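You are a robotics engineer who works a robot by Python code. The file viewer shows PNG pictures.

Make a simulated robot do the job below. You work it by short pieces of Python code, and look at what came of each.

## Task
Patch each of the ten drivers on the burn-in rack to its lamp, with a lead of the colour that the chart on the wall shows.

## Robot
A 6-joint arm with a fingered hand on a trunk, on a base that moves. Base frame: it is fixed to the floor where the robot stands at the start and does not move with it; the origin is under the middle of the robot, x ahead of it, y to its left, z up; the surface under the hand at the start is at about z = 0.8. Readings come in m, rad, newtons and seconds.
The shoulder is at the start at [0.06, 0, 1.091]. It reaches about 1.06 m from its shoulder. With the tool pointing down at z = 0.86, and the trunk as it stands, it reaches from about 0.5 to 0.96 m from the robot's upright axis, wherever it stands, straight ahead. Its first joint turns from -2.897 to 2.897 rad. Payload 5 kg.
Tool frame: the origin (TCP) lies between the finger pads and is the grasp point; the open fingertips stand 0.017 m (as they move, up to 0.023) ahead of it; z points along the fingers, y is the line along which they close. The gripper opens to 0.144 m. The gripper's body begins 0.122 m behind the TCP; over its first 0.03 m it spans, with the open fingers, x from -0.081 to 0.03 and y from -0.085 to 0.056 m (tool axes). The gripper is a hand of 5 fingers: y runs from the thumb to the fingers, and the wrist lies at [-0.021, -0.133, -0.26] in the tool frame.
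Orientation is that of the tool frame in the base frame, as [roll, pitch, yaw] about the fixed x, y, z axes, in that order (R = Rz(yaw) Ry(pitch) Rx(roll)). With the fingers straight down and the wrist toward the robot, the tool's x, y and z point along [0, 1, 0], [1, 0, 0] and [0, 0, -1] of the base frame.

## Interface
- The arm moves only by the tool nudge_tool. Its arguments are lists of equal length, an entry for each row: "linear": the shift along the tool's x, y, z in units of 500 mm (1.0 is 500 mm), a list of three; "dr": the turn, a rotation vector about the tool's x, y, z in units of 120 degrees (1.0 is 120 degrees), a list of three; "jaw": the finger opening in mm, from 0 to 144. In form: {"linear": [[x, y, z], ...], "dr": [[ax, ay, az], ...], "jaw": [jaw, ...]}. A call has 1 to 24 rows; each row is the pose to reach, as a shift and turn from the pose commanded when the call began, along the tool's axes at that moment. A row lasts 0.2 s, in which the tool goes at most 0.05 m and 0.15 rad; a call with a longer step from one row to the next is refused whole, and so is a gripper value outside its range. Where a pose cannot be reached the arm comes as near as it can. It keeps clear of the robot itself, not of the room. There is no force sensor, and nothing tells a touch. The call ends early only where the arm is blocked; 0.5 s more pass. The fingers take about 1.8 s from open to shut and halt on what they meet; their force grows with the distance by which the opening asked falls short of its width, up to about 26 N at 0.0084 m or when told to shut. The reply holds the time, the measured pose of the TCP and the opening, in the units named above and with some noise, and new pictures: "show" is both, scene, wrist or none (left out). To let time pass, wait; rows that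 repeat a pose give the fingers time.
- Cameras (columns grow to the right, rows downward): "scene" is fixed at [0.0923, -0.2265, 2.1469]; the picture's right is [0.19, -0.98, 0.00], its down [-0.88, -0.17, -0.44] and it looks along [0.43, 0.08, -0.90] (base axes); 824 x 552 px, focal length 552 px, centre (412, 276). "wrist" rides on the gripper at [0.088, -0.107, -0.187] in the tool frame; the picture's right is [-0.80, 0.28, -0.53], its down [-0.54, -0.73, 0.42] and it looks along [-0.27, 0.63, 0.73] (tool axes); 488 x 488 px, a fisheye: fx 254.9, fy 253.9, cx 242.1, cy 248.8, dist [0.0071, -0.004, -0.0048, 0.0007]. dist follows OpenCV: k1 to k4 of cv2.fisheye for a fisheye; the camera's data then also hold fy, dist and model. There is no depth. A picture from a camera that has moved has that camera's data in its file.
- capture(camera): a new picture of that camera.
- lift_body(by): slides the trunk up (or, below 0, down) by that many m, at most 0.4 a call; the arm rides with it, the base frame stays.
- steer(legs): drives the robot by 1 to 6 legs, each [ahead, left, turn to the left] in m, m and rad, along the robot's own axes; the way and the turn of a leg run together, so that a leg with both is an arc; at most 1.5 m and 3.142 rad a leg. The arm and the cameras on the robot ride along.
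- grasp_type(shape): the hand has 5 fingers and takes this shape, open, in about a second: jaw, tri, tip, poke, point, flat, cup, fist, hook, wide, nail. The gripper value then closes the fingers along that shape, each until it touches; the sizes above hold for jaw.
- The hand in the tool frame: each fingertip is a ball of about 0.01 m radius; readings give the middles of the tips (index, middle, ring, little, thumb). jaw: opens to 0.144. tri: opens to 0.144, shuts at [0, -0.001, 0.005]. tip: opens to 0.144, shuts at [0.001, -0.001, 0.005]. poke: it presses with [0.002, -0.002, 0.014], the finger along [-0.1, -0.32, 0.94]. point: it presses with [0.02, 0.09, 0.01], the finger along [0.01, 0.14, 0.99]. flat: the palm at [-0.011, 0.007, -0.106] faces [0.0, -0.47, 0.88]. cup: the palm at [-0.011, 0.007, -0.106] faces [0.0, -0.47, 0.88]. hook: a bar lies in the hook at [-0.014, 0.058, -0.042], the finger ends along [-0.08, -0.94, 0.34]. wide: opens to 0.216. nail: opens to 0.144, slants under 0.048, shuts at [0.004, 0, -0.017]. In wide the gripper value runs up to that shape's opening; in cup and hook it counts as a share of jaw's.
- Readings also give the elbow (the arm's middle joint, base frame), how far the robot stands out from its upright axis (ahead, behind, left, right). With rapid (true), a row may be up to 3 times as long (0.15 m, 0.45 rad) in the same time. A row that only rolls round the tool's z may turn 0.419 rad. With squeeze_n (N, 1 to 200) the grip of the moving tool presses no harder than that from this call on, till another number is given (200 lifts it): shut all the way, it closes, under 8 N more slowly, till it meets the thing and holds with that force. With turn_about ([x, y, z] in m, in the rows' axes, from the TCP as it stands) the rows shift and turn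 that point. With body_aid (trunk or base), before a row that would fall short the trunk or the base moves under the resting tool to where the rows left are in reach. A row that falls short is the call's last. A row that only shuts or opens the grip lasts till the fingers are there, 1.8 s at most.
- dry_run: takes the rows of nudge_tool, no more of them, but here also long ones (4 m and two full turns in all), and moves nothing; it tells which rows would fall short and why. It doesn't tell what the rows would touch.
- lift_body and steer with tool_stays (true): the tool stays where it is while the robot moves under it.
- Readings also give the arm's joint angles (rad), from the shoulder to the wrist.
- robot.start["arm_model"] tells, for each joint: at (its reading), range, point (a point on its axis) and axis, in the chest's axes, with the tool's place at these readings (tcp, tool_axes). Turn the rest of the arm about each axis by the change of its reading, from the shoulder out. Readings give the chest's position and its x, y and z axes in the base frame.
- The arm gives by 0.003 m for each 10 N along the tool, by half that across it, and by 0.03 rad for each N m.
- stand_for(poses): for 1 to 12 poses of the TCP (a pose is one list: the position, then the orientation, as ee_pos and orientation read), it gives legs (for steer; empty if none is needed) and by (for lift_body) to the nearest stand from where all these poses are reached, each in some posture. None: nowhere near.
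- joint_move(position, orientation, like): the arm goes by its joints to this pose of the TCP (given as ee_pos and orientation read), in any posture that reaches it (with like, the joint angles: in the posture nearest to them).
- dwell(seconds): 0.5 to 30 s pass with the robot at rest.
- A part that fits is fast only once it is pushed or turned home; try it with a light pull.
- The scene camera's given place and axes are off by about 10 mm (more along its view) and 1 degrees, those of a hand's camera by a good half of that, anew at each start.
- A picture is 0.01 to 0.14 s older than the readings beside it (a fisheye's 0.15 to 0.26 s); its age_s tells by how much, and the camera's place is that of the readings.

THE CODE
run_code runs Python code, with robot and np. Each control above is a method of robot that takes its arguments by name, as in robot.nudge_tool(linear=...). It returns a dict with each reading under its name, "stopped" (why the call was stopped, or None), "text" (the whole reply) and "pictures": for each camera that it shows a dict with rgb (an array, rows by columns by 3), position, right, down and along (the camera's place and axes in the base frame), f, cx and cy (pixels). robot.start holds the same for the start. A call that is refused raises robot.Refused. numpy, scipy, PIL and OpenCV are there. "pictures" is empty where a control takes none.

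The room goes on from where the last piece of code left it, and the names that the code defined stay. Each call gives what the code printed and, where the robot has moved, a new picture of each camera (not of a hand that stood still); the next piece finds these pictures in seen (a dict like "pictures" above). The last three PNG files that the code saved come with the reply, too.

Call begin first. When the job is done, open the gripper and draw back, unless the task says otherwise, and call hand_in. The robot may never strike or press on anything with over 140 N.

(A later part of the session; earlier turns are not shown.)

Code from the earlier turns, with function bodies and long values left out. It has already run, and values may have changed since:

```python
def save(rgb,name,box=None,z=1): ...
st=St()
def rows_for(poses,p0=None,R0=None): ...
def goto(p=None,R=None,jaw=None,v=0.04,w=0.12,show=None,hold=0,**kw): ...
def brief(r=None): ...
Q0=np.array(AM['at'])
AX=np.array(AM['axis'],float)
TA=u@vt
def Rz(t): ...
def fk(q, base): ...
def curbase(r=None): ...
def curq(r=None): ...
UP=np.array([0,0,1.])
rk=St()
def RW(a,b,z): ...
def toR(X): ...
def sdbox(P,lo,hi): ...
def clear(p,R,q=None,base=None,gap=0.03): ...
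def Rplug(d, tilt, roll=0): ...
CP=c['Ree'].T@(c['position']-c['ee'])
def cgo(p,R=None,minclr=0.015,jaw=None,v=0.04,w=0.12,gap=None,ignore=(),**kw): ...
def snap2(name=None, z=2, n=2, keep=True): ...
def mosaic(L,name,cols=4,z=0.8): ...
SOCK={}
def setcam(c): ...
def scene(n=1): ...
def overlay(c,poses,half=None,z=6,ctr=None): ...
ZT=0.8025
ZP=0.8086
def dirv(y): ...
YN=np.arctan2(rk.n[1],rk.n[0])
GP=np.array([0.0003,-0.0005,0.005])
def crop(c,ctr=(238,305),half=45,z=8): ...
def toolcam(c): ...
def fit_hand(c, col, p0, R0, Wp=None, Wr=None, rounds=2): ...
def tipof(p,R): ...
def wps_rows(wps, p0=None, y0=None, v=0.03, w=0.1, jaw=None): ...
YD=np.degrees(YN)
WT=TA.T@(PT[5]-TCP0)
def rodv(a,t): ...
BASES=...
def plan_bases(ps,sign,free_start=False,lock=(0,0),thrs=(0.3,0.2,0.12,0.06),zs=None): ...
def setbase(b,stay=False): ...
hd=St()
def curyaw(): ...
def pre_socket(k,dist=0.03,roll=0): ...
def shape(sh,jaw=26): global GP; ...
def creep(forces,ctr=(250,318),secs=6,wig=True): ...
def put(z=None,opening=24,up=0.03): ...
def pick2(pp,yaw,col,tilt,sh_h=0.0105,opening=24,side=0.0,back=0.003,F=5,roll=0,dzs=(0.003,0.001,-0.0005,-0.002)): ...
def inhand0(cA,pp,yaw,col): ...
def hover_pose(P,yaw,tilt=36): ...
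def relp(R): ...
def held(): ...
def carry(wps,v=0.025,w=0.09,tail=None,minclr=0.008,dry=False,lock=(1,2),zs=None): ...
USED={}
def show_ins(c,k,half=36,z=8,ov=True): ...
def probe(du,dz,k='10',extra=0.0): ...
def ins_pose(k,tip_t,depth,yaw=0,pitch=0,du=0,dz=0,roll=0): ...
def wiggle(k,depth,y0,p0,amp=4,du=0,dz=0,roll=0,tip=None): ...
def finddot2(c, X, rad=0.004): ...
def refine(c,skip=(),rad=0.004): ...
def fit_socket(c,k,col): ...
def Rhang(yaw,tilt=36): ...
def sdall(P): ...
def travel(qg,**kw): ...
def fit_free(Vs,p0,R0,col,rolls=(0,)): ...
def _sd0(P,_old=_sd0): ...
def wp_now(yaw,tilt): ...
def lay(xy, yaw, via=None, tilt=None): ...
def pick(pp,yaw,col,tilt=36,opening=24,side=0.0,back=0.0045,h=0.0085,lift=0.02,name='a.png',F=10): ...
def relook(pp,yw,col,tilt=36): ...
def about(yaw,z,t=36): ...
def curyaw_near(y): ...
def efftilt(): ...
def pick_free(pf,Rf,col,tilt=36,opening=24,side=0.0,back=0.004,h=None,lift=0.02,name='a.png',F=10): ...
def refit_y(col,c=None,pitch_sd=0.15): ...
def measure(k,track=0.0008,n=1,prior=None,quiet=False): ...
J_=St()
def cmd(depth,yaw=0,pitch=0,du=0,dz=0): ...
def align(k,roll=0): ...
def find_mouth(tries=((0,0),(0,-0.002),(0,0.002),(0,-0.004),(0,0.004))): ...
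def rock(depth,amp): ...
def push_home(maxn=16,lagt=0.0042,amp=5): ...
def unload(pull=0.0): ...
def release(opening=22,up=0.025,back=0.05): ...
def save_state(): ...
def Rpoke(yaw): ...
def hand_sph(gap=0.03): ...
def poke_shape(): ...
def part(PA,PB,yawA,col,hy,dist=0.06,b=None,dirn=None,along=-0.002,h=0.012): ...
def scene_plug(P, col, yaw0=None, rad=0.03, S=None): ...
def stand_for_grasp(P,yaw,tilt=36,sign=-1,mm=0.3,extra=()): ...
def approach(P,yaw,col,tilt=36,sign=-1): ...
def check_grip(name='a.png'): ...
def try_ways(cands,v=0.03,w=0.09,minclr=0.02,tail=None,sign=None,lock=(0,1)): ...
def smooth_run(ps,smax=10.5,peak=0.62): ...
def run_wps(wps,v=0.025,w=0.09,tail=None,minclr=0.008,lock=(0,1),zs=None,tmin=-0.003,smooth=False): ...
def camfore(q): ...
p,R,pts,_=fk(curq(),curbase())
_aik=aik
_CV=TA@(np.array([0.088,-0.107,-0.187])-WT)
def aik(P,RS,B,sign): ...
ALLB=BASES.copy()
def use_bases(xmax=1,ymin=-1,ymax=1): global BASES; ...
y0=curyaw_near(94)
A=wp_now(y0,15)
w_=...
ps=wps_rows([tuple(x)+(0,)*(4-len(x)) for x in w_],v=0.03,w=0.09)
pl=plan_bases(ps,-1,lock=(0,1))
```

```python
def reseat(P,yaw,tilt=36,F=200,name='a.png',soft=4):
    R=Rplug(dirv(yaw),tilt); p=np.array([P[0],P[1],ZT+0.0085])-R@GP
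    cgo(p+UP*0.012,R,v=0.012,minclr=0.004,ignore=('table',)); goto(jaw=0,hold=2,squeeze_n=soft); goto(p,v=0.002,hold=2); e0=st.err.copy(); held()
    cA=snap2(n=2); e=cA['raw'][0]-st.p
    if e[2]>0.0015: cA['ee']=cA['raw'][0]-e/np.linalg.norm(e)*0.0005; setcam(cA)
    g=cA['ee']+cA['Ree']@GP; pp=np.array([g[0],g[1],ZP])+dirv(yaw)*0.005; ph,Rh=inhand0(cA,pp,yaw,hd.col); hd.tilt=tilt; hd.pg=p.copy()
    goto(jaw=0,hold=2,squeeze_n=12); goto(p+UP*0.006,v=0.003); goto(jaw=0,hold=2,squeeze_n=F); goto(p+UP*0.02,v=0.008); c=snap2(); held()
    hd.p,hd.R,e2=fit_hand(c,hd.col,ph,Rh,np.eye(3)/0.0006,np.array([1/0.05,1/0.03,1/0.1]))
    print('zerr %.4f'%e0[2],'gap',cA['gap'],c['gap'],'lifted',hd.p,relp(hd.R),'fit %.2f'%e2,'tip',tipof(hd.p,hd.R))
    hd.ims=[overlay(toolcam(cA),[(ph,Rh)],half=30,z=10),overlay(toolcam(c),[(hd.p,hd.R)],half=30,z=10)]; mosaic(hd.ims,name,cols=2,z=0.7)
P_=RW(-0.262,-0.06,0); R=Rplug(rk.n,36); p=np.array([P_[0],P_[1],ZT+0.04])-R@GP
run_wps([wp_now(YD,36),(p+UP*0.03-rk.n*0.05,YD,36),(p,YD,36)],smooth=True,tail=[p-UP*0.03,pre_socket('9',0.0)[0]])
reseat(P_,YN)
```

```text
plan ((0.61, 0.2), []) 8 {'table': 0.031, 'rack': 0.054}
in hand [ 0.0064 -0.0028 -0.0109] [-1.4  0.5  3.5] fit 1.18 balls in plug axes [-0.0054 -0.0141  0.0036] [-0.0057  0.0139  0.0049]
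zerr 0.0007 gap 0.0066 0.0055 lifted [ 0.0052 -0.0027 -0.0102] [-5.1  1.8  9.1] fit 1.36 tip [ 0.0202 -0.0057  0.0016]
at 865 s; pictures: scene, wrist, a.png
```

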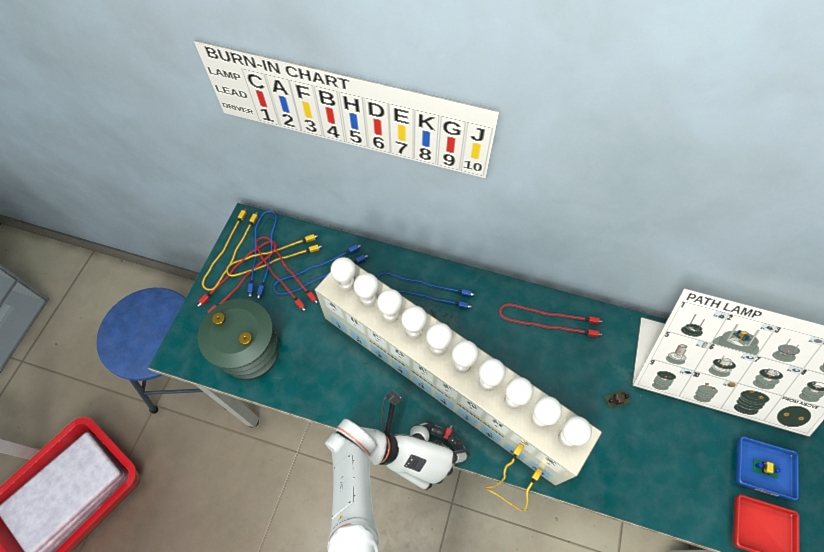

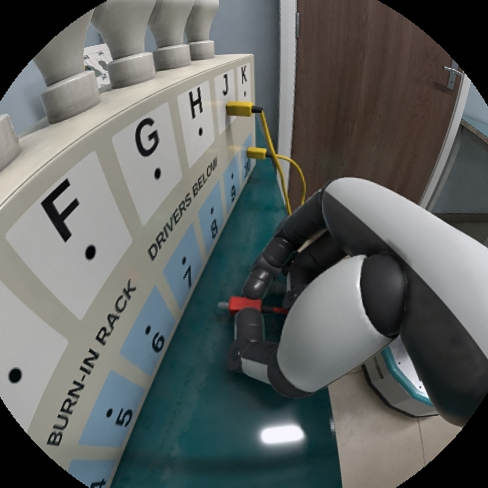

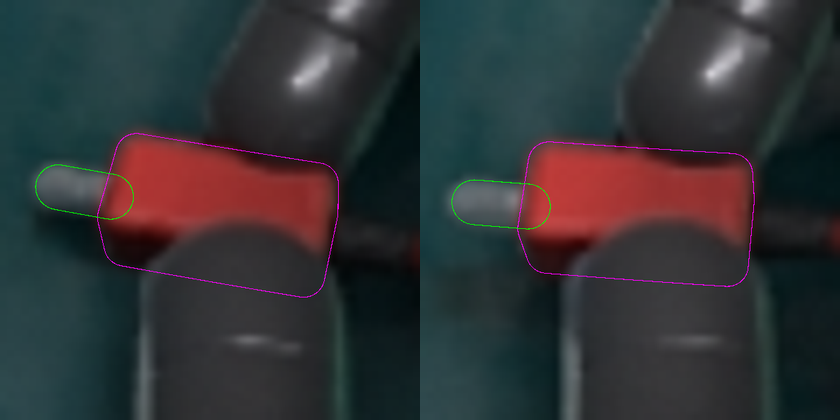

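```python
def reseat(P,yaw,tilt=36,F=14,name='a.png',soft=3,h=0.0068):
    R=Rplug(dirv(yaw),tilt); p=np.array([P[0],P[1],ZT+h])-R@GP
    cgo(p+UP*0.012,R,v=0.012,minclr=0.004,ignore=('table',)); goto(jaw=0,hold=2,squeeze_n=soft); goto(p,v=0.002,hold=2); e0=st.err.copy(); held()
    cA=snap2(n=2); e=cA['raw'][0]-st.p
    if e[2]>0.0015: cA['ee']=cA['raw'][0]-e/np.linalg.norm(e)*0.0005; setcam(cA)
    g=cA['ee']+cA['Ree']@GP; pp=np.array([g[0],g[1],ZP])+dirv(yaw)*0.005; ph,Rh=inhand0(cA,pp,yaw,hd.col); hd.tilt=tilt; hd.pg=p.copy()
    goto(jaw=0,hold=2,squeeze_n=8); goto(p+UP*0.006,v=0.003); goto(jaw=0,hold=2,squeeze_n=F); goto(p+UP*0.02,v=0.008); c=snap2(); held()
    hd.p,hd.R,e2=fit_hand(c,hd.col,ph,Rh,np.eye(3)/0.0006,np.array([1/0.05,1/0.03,1/0.1]))
    print('zerr %.4f'%e0[2],'gap',cA['gap'],c['gap'],'lifted',hd.p,relp(hd.R),'fit %.2f'%e2,'tip',tipof(hd.p,hd.R))
    hd.ims=[overlay(toolcam(cA),[(ph,Rh)],half=30,z=10),overlay(toolcam(c),[(hd.p,hd.R)],half=30,z=10)]; mosaic(hd.ims,name,cols=2,z=0.7)
reseat(P_,YN)
```

```text
in hand [ 0.0061 -0.0024 -0.0104] [-2.4  0.6 -0. ] fit 1.16 balls in plug axes [-0.004  -0.0154  0.0028] [-0.0066  0.0141  0.0054]
zerr 0.0026 gap 0.0071 0.0054 lifted [ 0.0052 -0.003  -0.0101] [-4.2  1.3  3.2] fit 1.27 tip [ 0.0205 -0.0041  0.0016]
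at 875 s; pictures: scene, wrist, a.png
```

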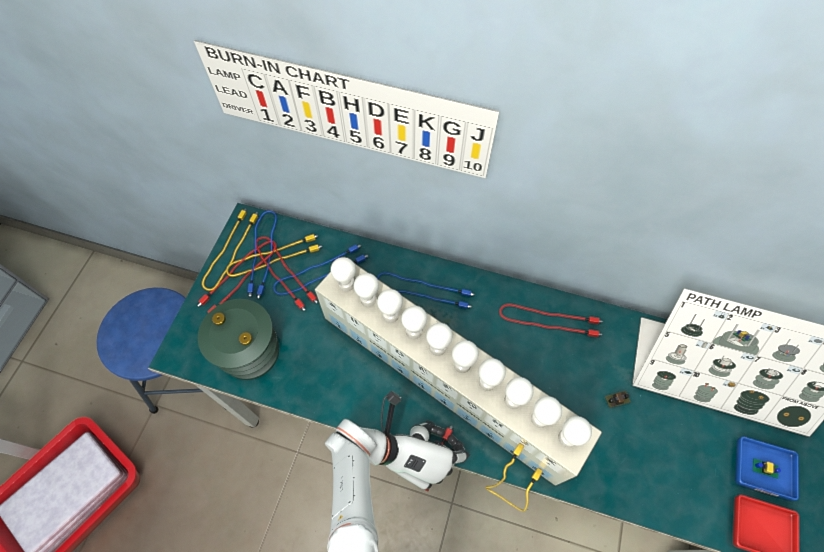

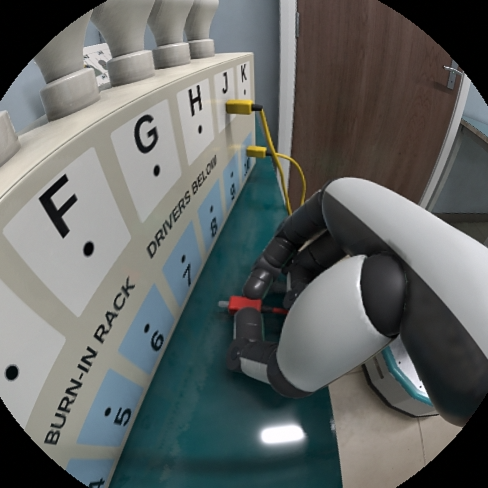

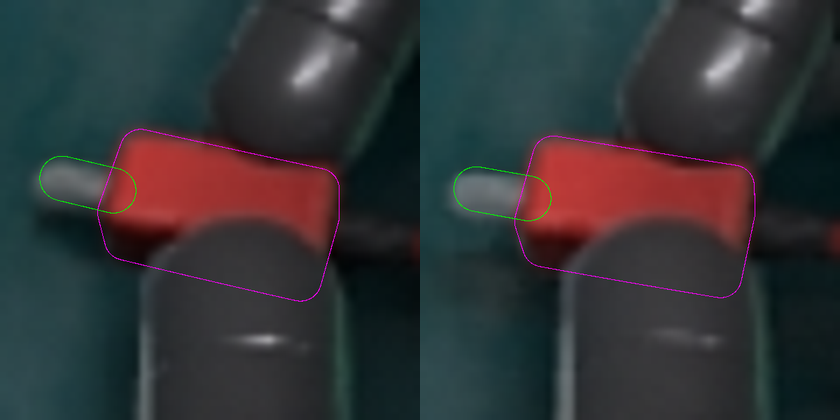

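```python
import inspect
brief()
names=[k for k,v in list(globals().items()) if callable(v) and getattr(v,'__module__',None) in (None,'__main__',globals().get('__name__')) and not k.startswith('_')]
print(names)
```

```text
t 875.1 pos [ 0.356  -0.2735  0.8108] ori [3.132, -0.629, -0.451] gap 0.0054 q [-0.354, 1.101, 0.0, 1.292, 2.566, -1.381, 0.443] chest [-0.4, -0.2974, 1.158]
['save', 'camR', 'ray', 'onz', 'proj', 'Rof', 'eul', 'sync', 'rows_for', 'run_rows', 'interp', 'goto', 'brief', 'rod', 'Rz', 'fk', 'ik', 'curbase', 'curq', 'tri', 'RW', 'toR', 'sdbox', 'sdall', 'hand_sph', 'clear', 'checkpath', 'Rplug', 'jpath', 'snap', 'px', 'flip', 'steer_to', 'campose', 'plan_view', 'jgo', 'camray', 'okq', 'solve', 'jmove', 'cgo', 'Rgen', 'snap2', 'setcam', 'mosaic', 'warp', 'finddot', 'detect', 'grid', 'camof', 'resid', 'applycal', 'blend', 'corrected', 'resid2', 'scam', 'scene', 'planview', 'jclear', 'travel', 'raymin', 'segdist', 'bodysd', 'pinsd', 'chroma', 'alpha', 'Ryaw', 'overlay', 'window', 'cropxy', 'sig', 'mk', 'rs', 'lchroma', 'lsq', 'dirv', 'allsol', 'fq', 'switch_to', 'reach', 'fit_table', 'HMg', 'coarse', 'grasp_pose', 'yawof', 'crop', 'toolcam', 'handocc', 'fit_hand', 'tipof', 'rel', 'margin', 'wps_rows', 'follow', 'rodv', 'wrap', 'aik', 'base_ok', 'margins', 'armclr', 'slide_ok', 'plan_bases', 'handclr', 'setbase', 'run_plan', 'park', 'go_hover', 'hover_pose', 'look_plug', 'pick', 'here', 'curyaw', 'pre_socket', 'shape', 'creep', 'put', 'pick2', 'inhand0', 'relp', 'held', 'carry', 'curyaw_near', 'refine', 'finddot2', 'measure', 'show_ins', 'probe', 'ins_pose', 'wiggle', 'fit_socket', 'Rhang', 'fit_free', 'wp_now', 'run_wps', 'lay', 'relook', 'about', 'efftilt', 'pick_free', 'refit_y', 'cmd', 'align', 'find_mouth', 'rock', 'push_home', 'unload', 'release', 'save_state',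 'Rpoke', 'part', 'poke_shape', 'scene_plug', 'stand_for_grasp', 'approach', 'check_grip', 'try_ways', 'smooth_run', 'camfore', 'use_bases', 'reseat']
at 875 s; pictures: none, as the robot has not moved
```

```python
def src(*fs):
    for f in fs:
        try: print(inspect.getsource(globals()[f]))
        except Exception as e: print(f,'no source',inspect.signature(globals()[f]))
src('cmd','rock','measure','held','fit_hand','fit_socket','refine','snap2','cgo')
```

```text
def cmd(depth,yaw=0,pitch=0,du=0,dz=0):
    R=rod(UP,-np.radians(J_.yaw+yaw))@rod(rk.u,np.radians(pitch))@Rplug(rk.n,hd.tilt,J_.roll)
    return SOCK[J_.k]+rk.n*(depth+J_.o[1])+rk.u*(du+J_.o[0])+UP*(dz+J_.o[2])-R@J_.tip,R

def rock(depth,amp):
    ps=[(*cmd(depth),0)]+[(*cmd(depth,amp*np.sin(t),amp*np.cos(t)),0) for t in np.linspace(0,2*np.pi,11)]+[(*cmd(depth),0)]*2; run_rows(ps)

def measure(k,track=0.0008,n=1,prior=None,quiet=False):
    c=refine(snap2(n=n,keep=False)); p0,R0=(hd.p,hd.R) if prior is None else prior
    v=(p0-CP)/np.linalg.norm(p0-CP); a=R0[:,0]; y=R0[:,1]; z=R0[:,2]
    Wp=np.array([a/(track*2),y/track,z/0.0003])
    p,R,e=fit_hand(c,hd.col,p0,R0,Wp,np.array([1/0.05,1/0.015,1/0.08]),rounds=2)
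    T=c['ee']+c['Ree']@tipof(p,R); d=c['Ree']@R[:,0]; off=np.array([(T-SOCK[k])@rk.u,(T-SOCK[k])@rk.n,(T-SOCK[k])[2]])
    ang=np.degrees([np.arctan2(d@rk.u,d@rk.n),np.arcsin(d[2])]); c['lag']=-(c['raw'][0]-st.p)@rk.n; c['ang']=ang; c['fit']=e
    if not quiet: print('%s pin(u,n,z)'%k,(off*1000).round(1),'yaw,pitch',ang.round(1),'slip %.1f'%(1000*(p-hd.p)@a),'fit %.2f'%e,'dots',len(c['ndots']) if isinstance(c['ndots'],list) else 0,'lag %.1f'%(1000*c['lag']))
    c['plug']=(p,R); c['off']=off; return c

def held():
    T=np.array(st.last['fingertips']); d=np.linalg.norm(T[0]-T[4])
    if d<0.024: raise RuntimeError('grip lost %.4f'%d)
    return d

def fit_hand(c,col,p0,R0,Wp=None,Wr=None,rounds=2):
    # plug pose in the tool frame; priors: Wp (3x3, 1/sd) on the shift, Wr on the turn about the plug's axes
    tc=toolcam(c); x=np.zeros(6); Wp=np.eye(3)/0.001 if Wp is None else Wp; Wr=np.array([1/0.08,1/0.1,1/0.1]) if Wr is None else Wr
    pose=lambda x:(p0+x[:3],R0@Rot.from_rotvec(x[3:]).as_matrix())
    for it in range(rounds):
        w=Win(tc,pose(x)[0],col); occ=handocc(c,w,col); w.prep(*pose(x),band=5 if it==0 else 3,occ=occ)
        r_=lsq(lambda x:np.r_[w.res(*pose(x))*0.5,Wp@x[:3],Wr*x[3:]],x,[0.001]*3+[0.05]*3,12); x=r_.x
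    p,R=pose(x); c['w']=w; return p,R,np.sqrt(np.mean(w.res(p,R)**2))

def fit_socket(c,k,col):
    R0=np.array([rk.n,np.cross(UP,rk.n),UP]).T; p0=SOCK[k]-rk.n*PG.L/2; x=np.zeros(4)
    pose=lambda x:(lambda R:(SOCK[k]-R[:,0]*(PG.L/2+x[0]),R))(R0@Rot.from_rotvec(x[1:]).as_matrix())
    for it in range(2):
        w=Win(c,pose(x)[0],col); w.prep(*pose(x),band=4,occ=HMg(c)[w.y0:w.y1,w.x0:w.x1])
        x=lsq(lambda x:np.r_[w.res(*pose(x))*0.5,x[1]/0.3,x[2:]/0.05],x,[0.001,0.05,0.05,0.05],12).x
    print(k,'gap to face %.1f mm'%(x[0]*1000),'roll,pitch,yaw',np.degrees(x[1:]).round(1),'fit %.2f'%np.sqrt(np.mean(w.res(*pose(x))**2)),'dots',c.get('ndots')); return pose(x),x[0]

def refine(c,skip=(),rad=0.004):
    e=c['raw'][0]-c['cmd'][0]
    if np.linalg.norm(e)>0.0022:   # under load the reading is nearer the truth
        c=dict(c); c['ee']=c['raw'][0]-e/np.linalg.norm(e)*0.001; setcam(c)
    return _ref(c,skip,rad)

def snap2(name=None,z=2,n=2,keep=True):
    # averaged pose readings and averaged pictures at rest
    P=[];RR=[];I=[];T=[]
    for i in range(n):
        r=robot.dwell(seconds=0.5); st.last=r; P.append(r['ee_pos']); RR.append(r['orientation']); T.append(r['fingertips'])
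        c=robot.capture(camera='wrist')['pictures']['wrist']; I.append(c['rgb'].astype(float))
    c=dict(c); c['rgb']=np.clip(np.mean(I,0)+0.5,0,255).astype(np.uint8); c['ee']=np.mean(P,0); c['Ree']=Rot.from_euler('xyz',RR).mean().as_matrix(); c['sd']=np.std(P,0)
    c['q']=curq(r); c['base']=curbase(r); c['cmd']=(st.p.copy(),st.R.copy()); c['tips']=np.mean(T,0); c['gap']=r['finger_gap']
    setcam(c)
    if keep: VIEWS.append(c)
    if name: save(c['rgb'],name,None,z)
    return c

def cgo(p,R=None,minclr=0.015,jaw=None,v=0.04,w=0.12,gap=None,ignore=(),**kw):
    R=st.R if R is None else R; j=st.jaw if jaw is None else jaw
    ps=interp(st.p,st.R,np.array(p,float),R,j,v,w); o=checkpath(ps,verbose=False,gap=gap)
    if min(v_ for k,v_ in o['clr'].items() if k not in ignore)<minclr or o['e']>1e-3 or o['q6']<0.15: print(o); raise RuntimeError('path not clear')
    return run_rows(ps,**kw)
at 875 s; pictures: none, as the robot has not moved
```

```python
use_bases()
S=scene(2); save(S['rgb'],'s.png',None,2)
c=check_grip('a.png'); save(c['rgb'],'w.png',None,2)
print(toR(st.p), toR(SOCK['9']), toR(SOCK['8']))
```

```text
grip: shift [-0.  0. -0.] turn [-0.   0.2 -0.3] fit 1.23 gap 0.0054
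[-0.2615 -0.0527  0.8136] [-0.1161 -0.      0.8478] [-0.1821 -0.      0.8478]
at 876 s; pictures: scene, wrist, s.png, a.png, w.png
```

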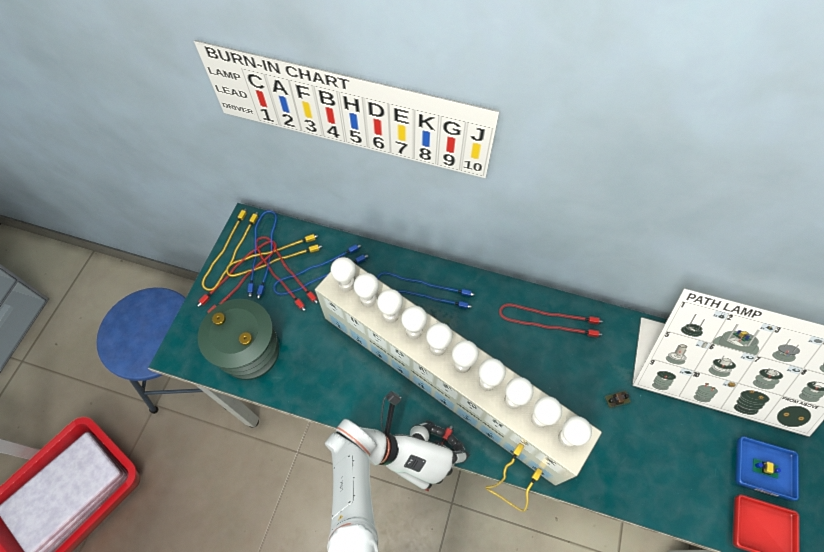

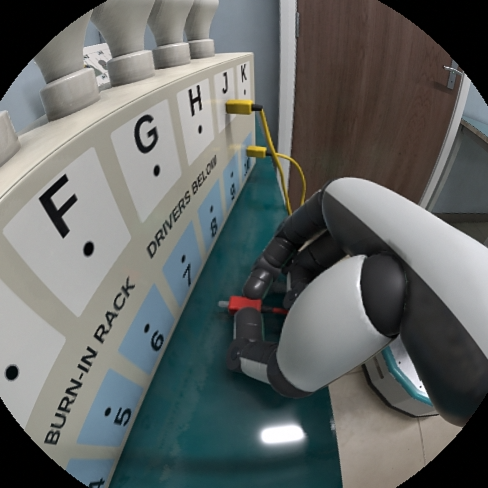

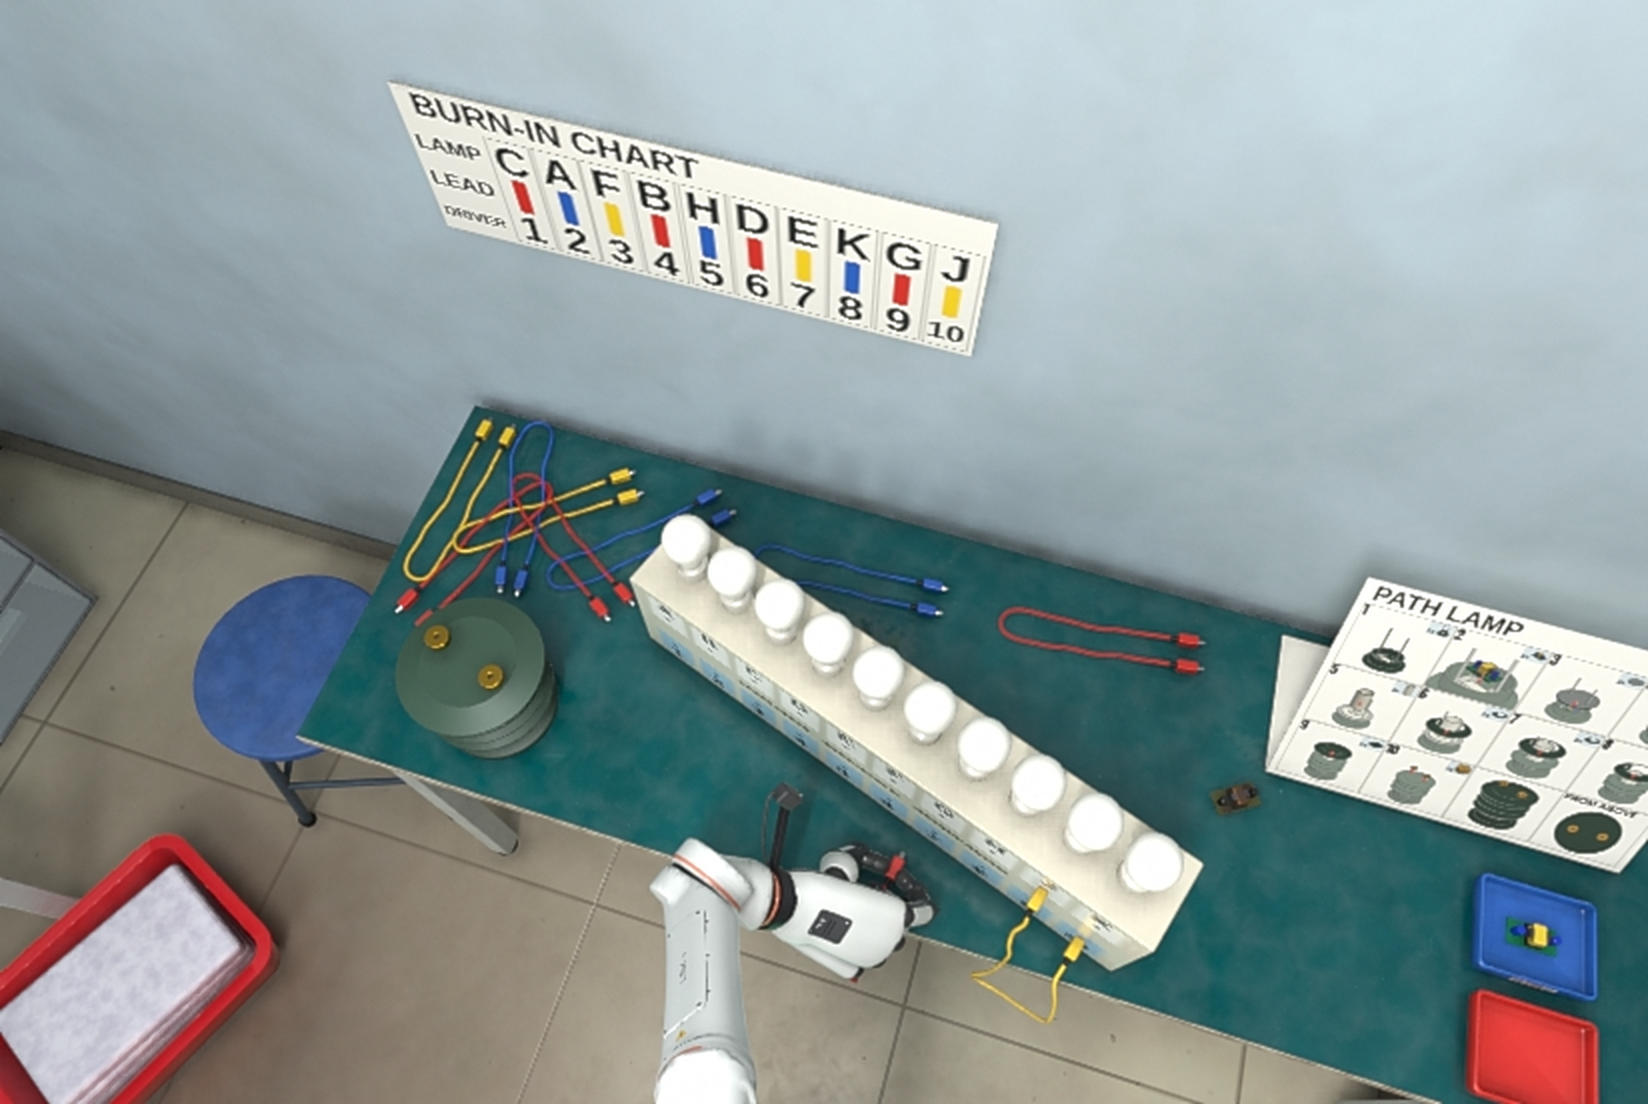

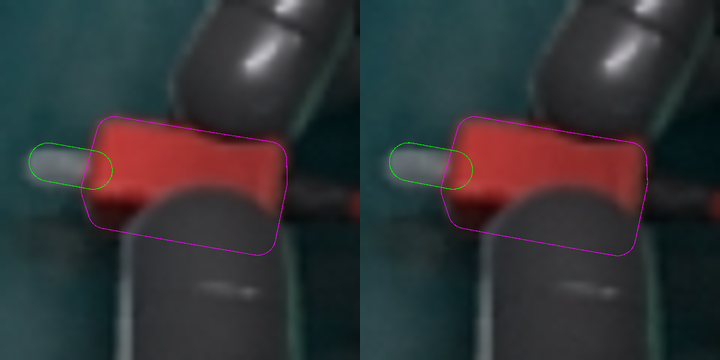

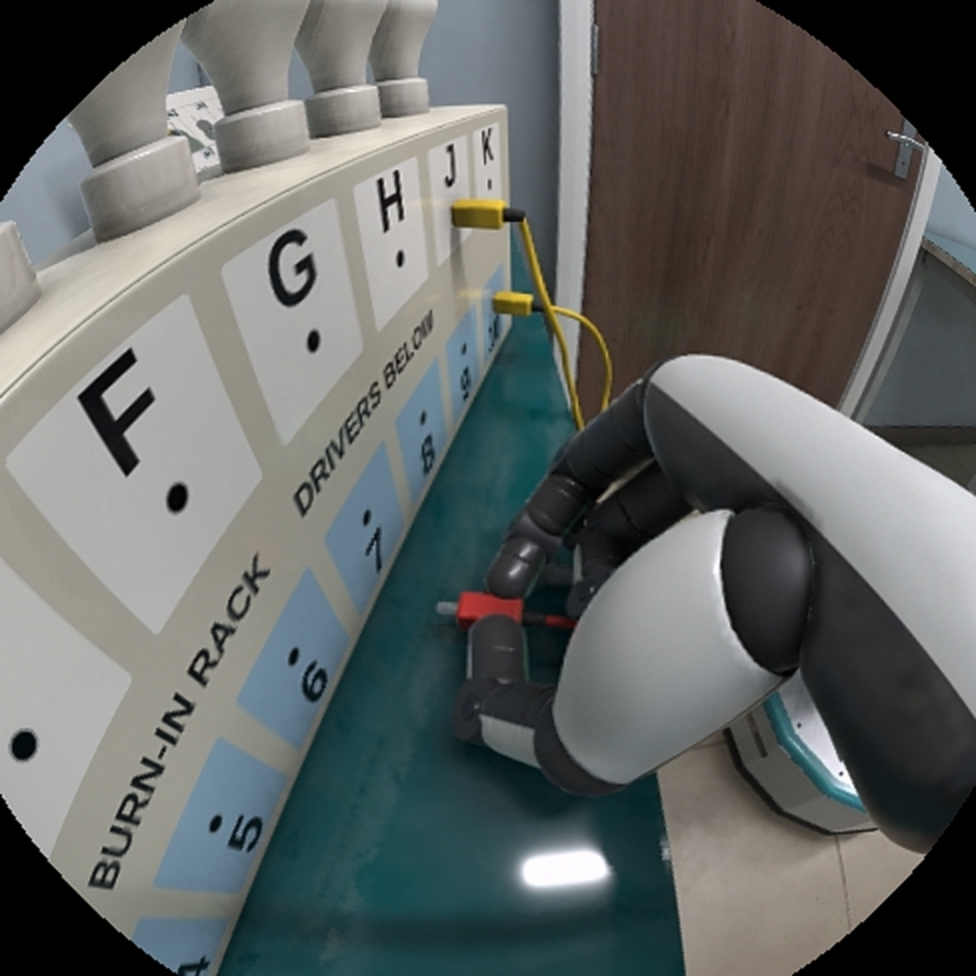

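```python
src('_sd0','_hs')
p8,R8=pre_socket('8',0.014); p9,R9=pre_socket('9',0.014); p9h,_=pre_socket('9',-0.0065)
for p in (p8,p9,p9h): print(clear(p,R9,gap=0.01), aik(p,R9,curbase(),-1)[1])
```

```text
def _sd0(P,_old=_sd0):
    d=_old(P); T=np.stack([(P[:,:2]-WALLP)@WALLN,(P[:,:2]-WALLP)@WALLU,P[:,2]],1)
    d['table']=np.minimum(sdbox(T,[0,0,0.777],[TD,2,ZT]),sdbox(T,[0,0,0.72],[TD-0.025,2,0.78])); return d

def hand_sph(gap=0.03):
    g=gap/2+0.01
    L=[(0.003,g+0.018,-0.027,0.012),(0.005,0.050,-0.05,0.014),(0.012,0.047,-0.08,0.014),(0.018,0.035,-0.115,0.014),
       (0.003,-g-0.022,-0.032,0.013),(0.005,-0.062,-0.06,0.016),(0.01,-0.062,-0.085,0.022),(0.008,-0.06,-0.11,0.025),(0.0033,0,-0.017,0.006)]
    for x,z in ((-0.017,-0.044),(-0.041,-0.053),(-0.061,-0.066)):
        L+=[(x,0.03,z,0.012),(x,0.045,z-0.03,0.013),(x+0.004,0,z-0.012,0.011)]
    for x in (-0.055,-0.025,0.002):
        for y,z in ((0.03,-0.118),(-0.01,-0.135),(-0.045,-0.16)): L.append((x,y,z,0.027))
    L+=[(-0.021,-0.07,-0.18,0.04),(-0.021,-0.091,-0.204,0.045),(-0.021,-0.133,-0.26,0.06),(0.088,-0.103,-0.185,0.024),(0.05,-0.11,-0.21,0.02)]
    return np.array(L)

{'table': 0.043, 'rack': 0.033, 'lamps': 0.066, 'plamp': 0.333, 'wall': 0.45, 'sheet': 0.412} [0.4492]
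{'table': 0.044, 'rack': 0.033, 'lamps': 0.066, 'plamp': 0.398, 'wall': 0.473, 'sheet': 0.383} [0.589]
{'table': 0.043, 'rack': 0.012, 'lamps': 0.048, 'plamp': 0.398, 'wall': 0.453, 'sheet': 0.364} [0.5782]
at 876 s; pictures: none, as the robot has not moved
```

```python
_sdall_prev=sdall
def sdall(P):
    d=_sdall_prev(P)
    ks=[k for k in USED if k not in SKIP]
    if ks:
        Q=toR(P); m=np.full(len(P),9.)
        for k in ks:
            a,_,z=toR(SOCK[k]); m=np.minimum(m,np.minimum(sdbox(Q,[a-0.007,-0.027,z-0.007],[a+0.007,0,z+0.007]),sdbox(Q,[a-0.003,-0.038,z-0.003],[a+0.003,0,z+0.003])))
        d['plugs']=m
    return d
SKIP=set()
for p in (p8,p9,p9h): print(clear(p,R9,gap=0.01))
pm=st.p.copy(); pm[2]=p8[2]
cgo(pm,v=0.012,ignore=('table',)); cgo(p8,R8,v=0.012); held()
c=measure('8'); save(c['rgb'],'w.png',None,2)
```

```text
{'table': 0.043, 'rack': 0.033, 'lamps': 0.066, 'plamp': 0.333, 'wall': 0.45, 'sheet': 0.412, 'plugs': 0.025}
{'table': 0.044, 'rack': 0.033, 'lamps': 0.066, 'plamp': 0.398, 'wall': 0.473, 'sheet': 0.383, 'plugs': 0.017}
{'table': 0.043, 'rack': 0.012, 'lamps': 0.048, 'plamp': 0.398, 'wall': 0.453, 'sheet': 0.364, 'plugs': 0.011}
8 pin(u,n,z) [  0.7 -15.6  -1.1] yaw,pitch [-2.8 -1.2] slip 0.0 fit 1.06 dots 8 lag 1.4
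at 880 s; pictures: scene, wrist, w.png
```

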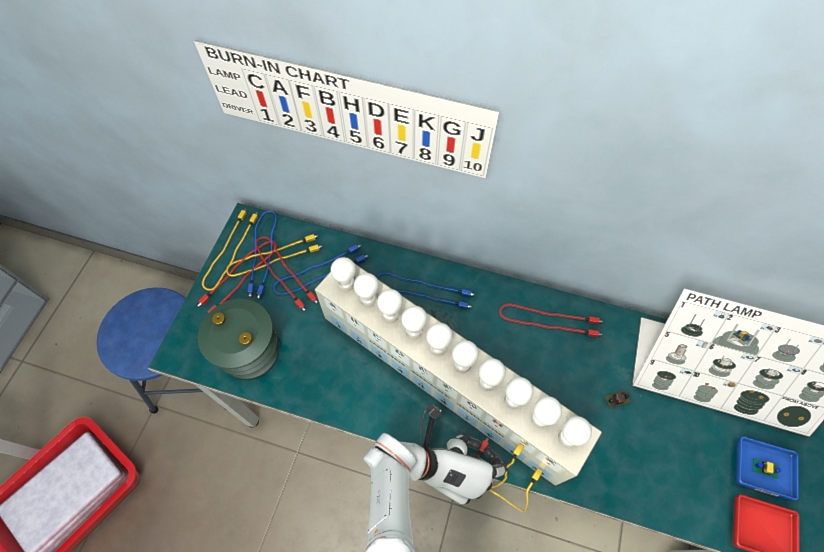

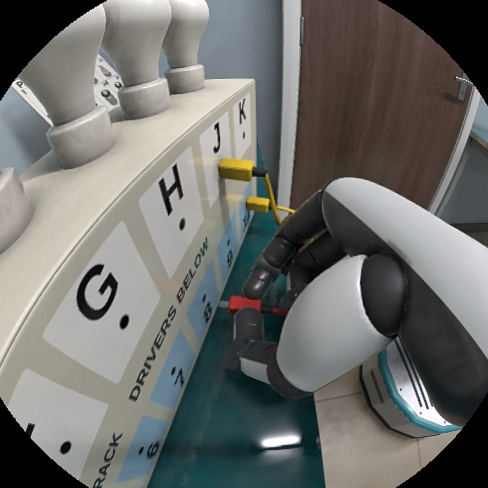

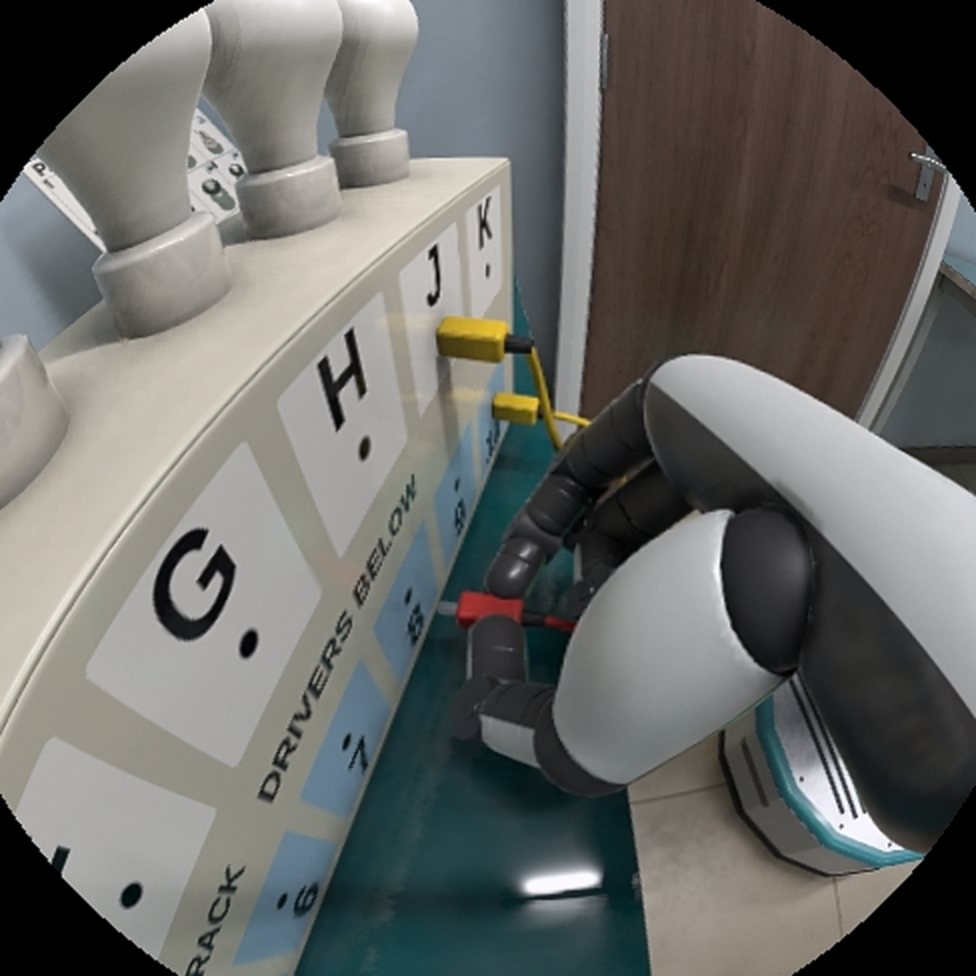

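```python
IM=[]
for f in (0.4,0.7,1.0):
    goto(p8+(p9-p8)*f,v=0.006,hold=1); held(); c=snap2(n=1); IM.append(crop(c,(265,245),half=110,z=3)); print(st.err)
mosaic(IM,'a.png',cols=3,z=0.8)
c=measure('9')
```

```text
[-0.0013  0.0007 -0.0006]
[-0.0023  0.0009 -0.001 ]
[-0.0018  0.0001 -0.0015]
9 pin(u,n,z) [  1.  -15.9  -1.3] yaw,pitch [-2.9 -1.4] slip 0.0 fit 1.12 dots 6 lag 1.6
at 889 s; pictures: scene, wrist, a.png
```

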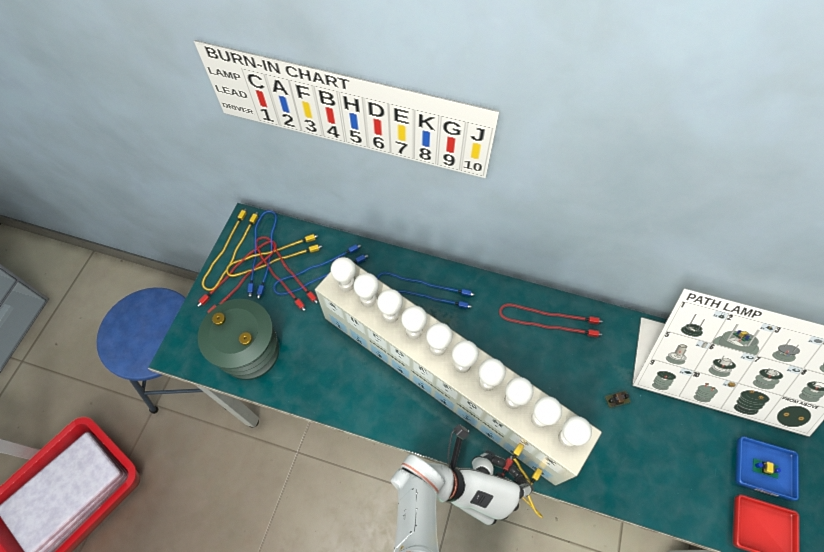

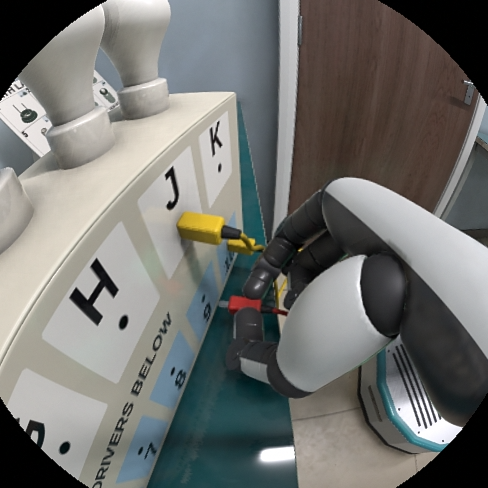

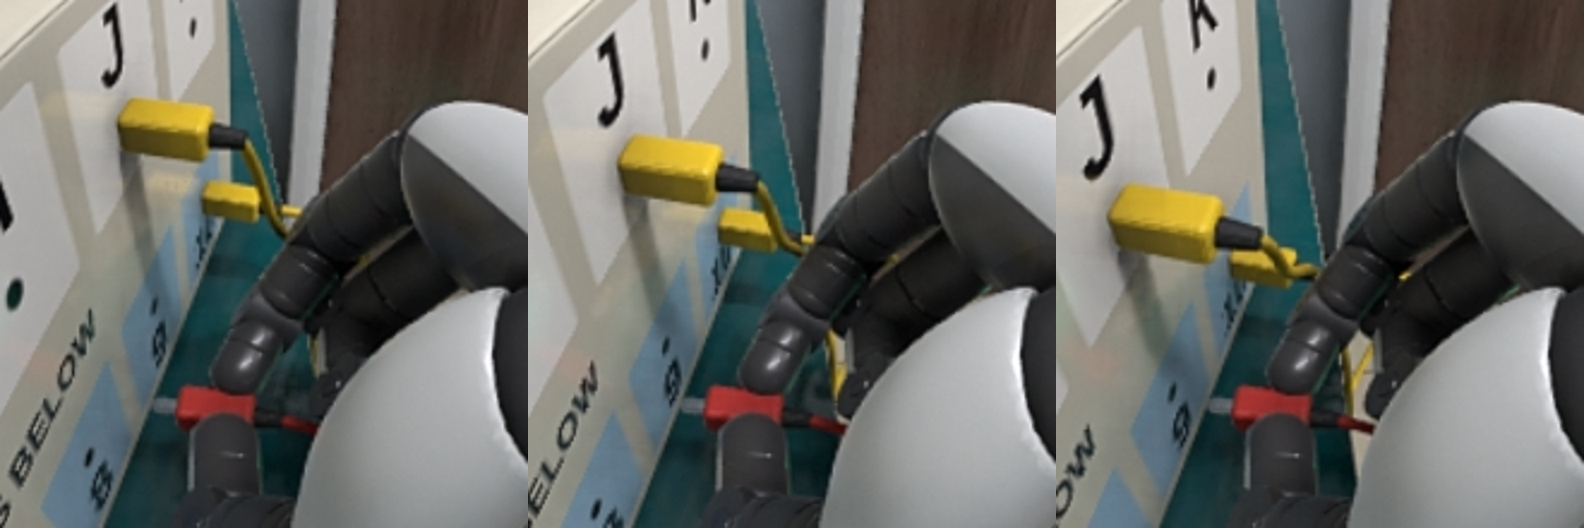

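```python
align('9'); ok=find_mouth(); print(ok); mosaic(J_.ims,'a.png',cols=3,z=1)
```

```text
9 pin(u,n,z) [  0.5 -16.   -1.3] yaw,pitch [-4.1 -1.4] slip -0.0 fit 1.15 dots 6 lag 1.6
9 pin(u,n,z) [ -0.2 -13.8  -1.3] yaw,pitch [-2.2 -2. ] slip 0.4 fit 1.14 dots 5 lag 2.2
9 pin(u,n,z) [ 0.2 -6.7 -0.4] yaw,pitch [-0.7 -1.6] slip 0.4 fit 1.18 dots 4 lag 1.9
(0, 0) 9 pin(u,n,z) [ 0.6 -0.7 -0. ] yaw,pitch [-2.7 -1.5] slip -0.4 fit 0.89 dots 4 lag 3.3
True
at 897 s; pictures: scene, wrist, a.png
```

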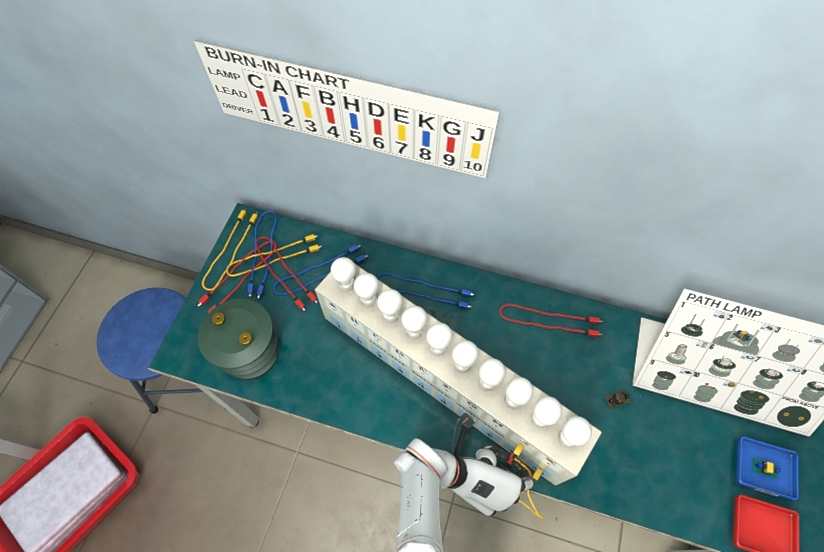

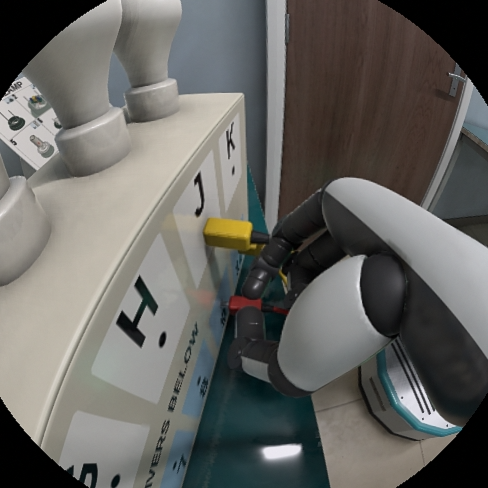

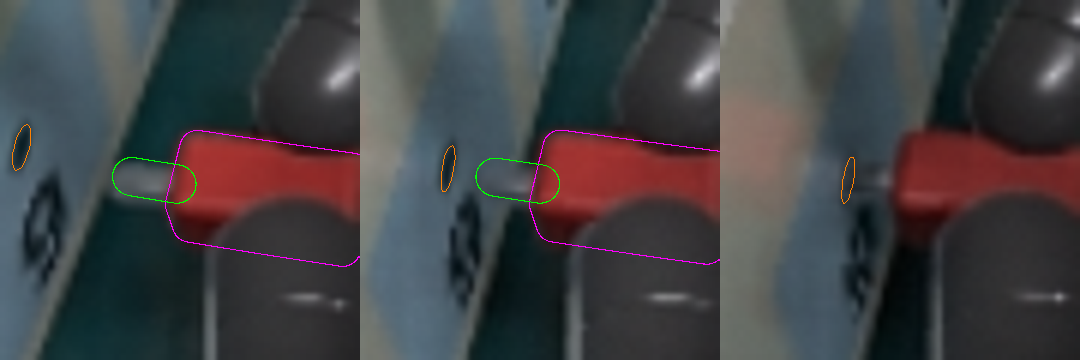

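```python
ok=push_home(); print(ok); mosaic(J_.ims,'a.png',cols=4,z=1)
```

```text
d 4.0 9 pin(u,n,z) [-0.1  1.1  0.1] yaw,pitch [-3.8 -1.4] slip -0.9 fit 0.88 dots 4 lag 2.2
  d 5.6 9 pin(u,n,z) [0.1 1.9 0.1] yaw,pitch [-2.8 -1. ] slip -1.2 fit 0.93 dots 3 lag 5.1
  d 7.2 9 pin(u,n,z) [-0.   3.3  0.2] yaw,pitch [-2.4 -1. ] slip -1.3 fit 0.90 dots 3 lag 3.0
  d 8.8 9 pin(u,n,z) [-0.7  4.4  0.2] yaw,pitch [-4.4 -1.1] slip -1.8 fit 0.98 dots 3 lag 3.6
  d 10.4 9 pin(u,n,z) [-0.9  5.1  0.5] yaw,pitch [-4.2 -1.7] slip -2.3 fit 1.30 dots 3 lag 5.2
  d 12.0 9 pin(u,n,z) [-0.7  5.1  0.3] yaw,pitch [-4.3 -1.6] slip -3.1 fit 1.24 dots 3 lag 5.1
  d 13.2 9 pin(u,n,z) [-1.7  4.9  0.5] yaw,pitch [-7.1 -1.3] slip -4.0 fit 1.21 dots 3 lag 4.9
  d 13.9 9 pin(u,n,z) [-1.7  5.1  0.7] yaw,pitch [-7.4 -1.4] slip -4.7 fit 1.18 dots 2 lag 5.0
  d 14.7 9 pin(u,n,z) [-1.7  4.9  0.6] yaw,pitch [-7.4 -1.4] slip -5.4 fit 1.22 dots 2 lag 5.5
stalled
False
at 932 s; pictures: scene, wrist, a.png
```

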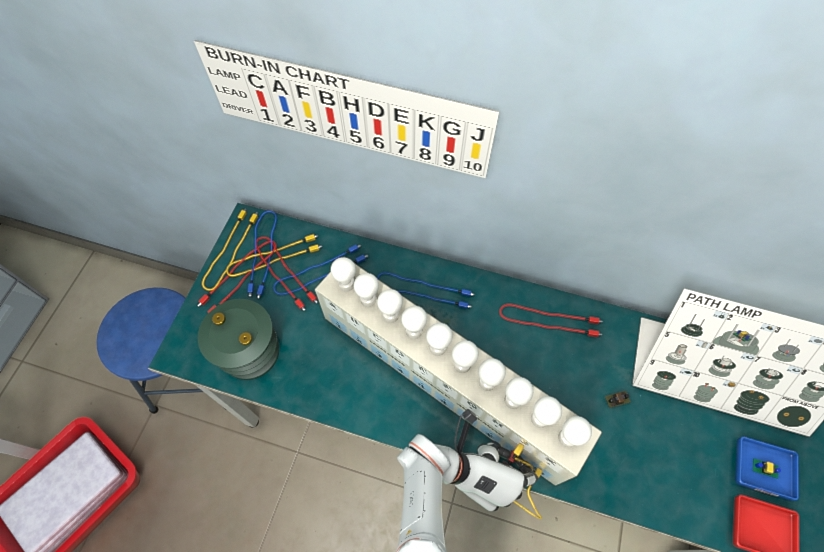

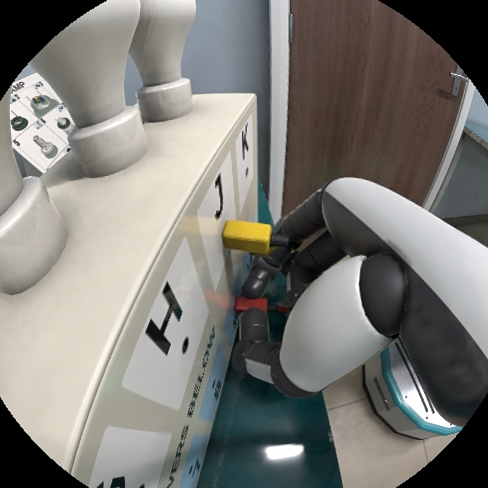

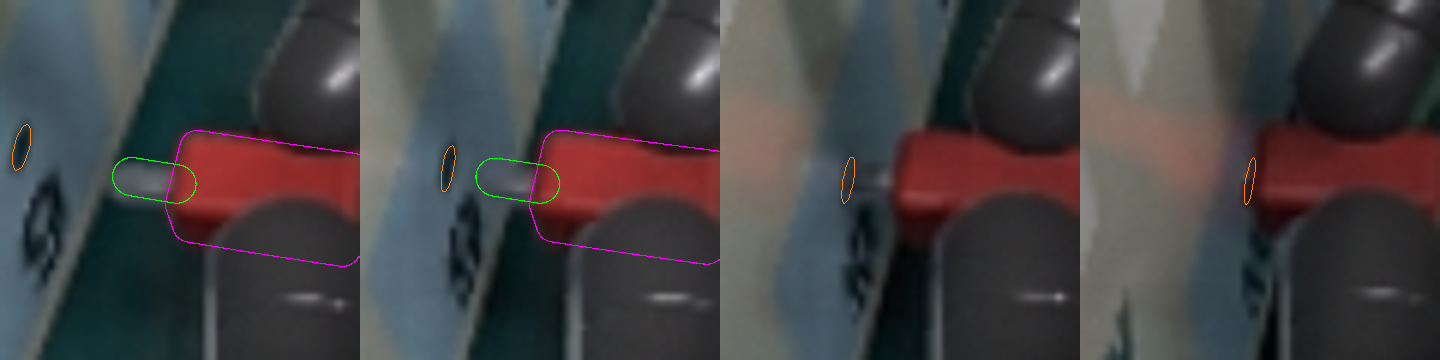

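```python
c=J_.c; pr=(hd.p+hd.R[:,0]*((c['plug'][0]-hd.p)@hd.R[:,0]),hd.R); IM=[crop(c,(240,300),half=35,z=8)]
d=J_.depth-0.005
for dd in (0,-0.002,-0.0035):
    goto(*cmd(d+dd),v=0.002,hold=2); c2=measure('9',prior=pr,n=2); IM.append(crop(c2,(240,300),half=35,z=8))
goto(*cmd(d),v=0.002,hold=2)
mosaic(IM,'a.png',cols=4,z=0.7)
```

```text
9 pin(u,n,z) [-1.1  5.1 -0. ] yaw,pitch [-4.5 -1.4] slip -3.8 fit 1.01 dots 3 lag 1.3
9 pin(u,n,z) [-1.2  5.1  0.3] yaw,pitch [-4.3 -1.3] slip -3.4 fit 0.97 dots 3 lag -0.4
9 pin(u,n,z) [-1.3  5.1  0.2] yaw,pitch [-4.2 -1.4] slip -3.4 fit 0.96 dots 3 lag -1.8
at 939 s; pictures: scene, wrist, a.png
```

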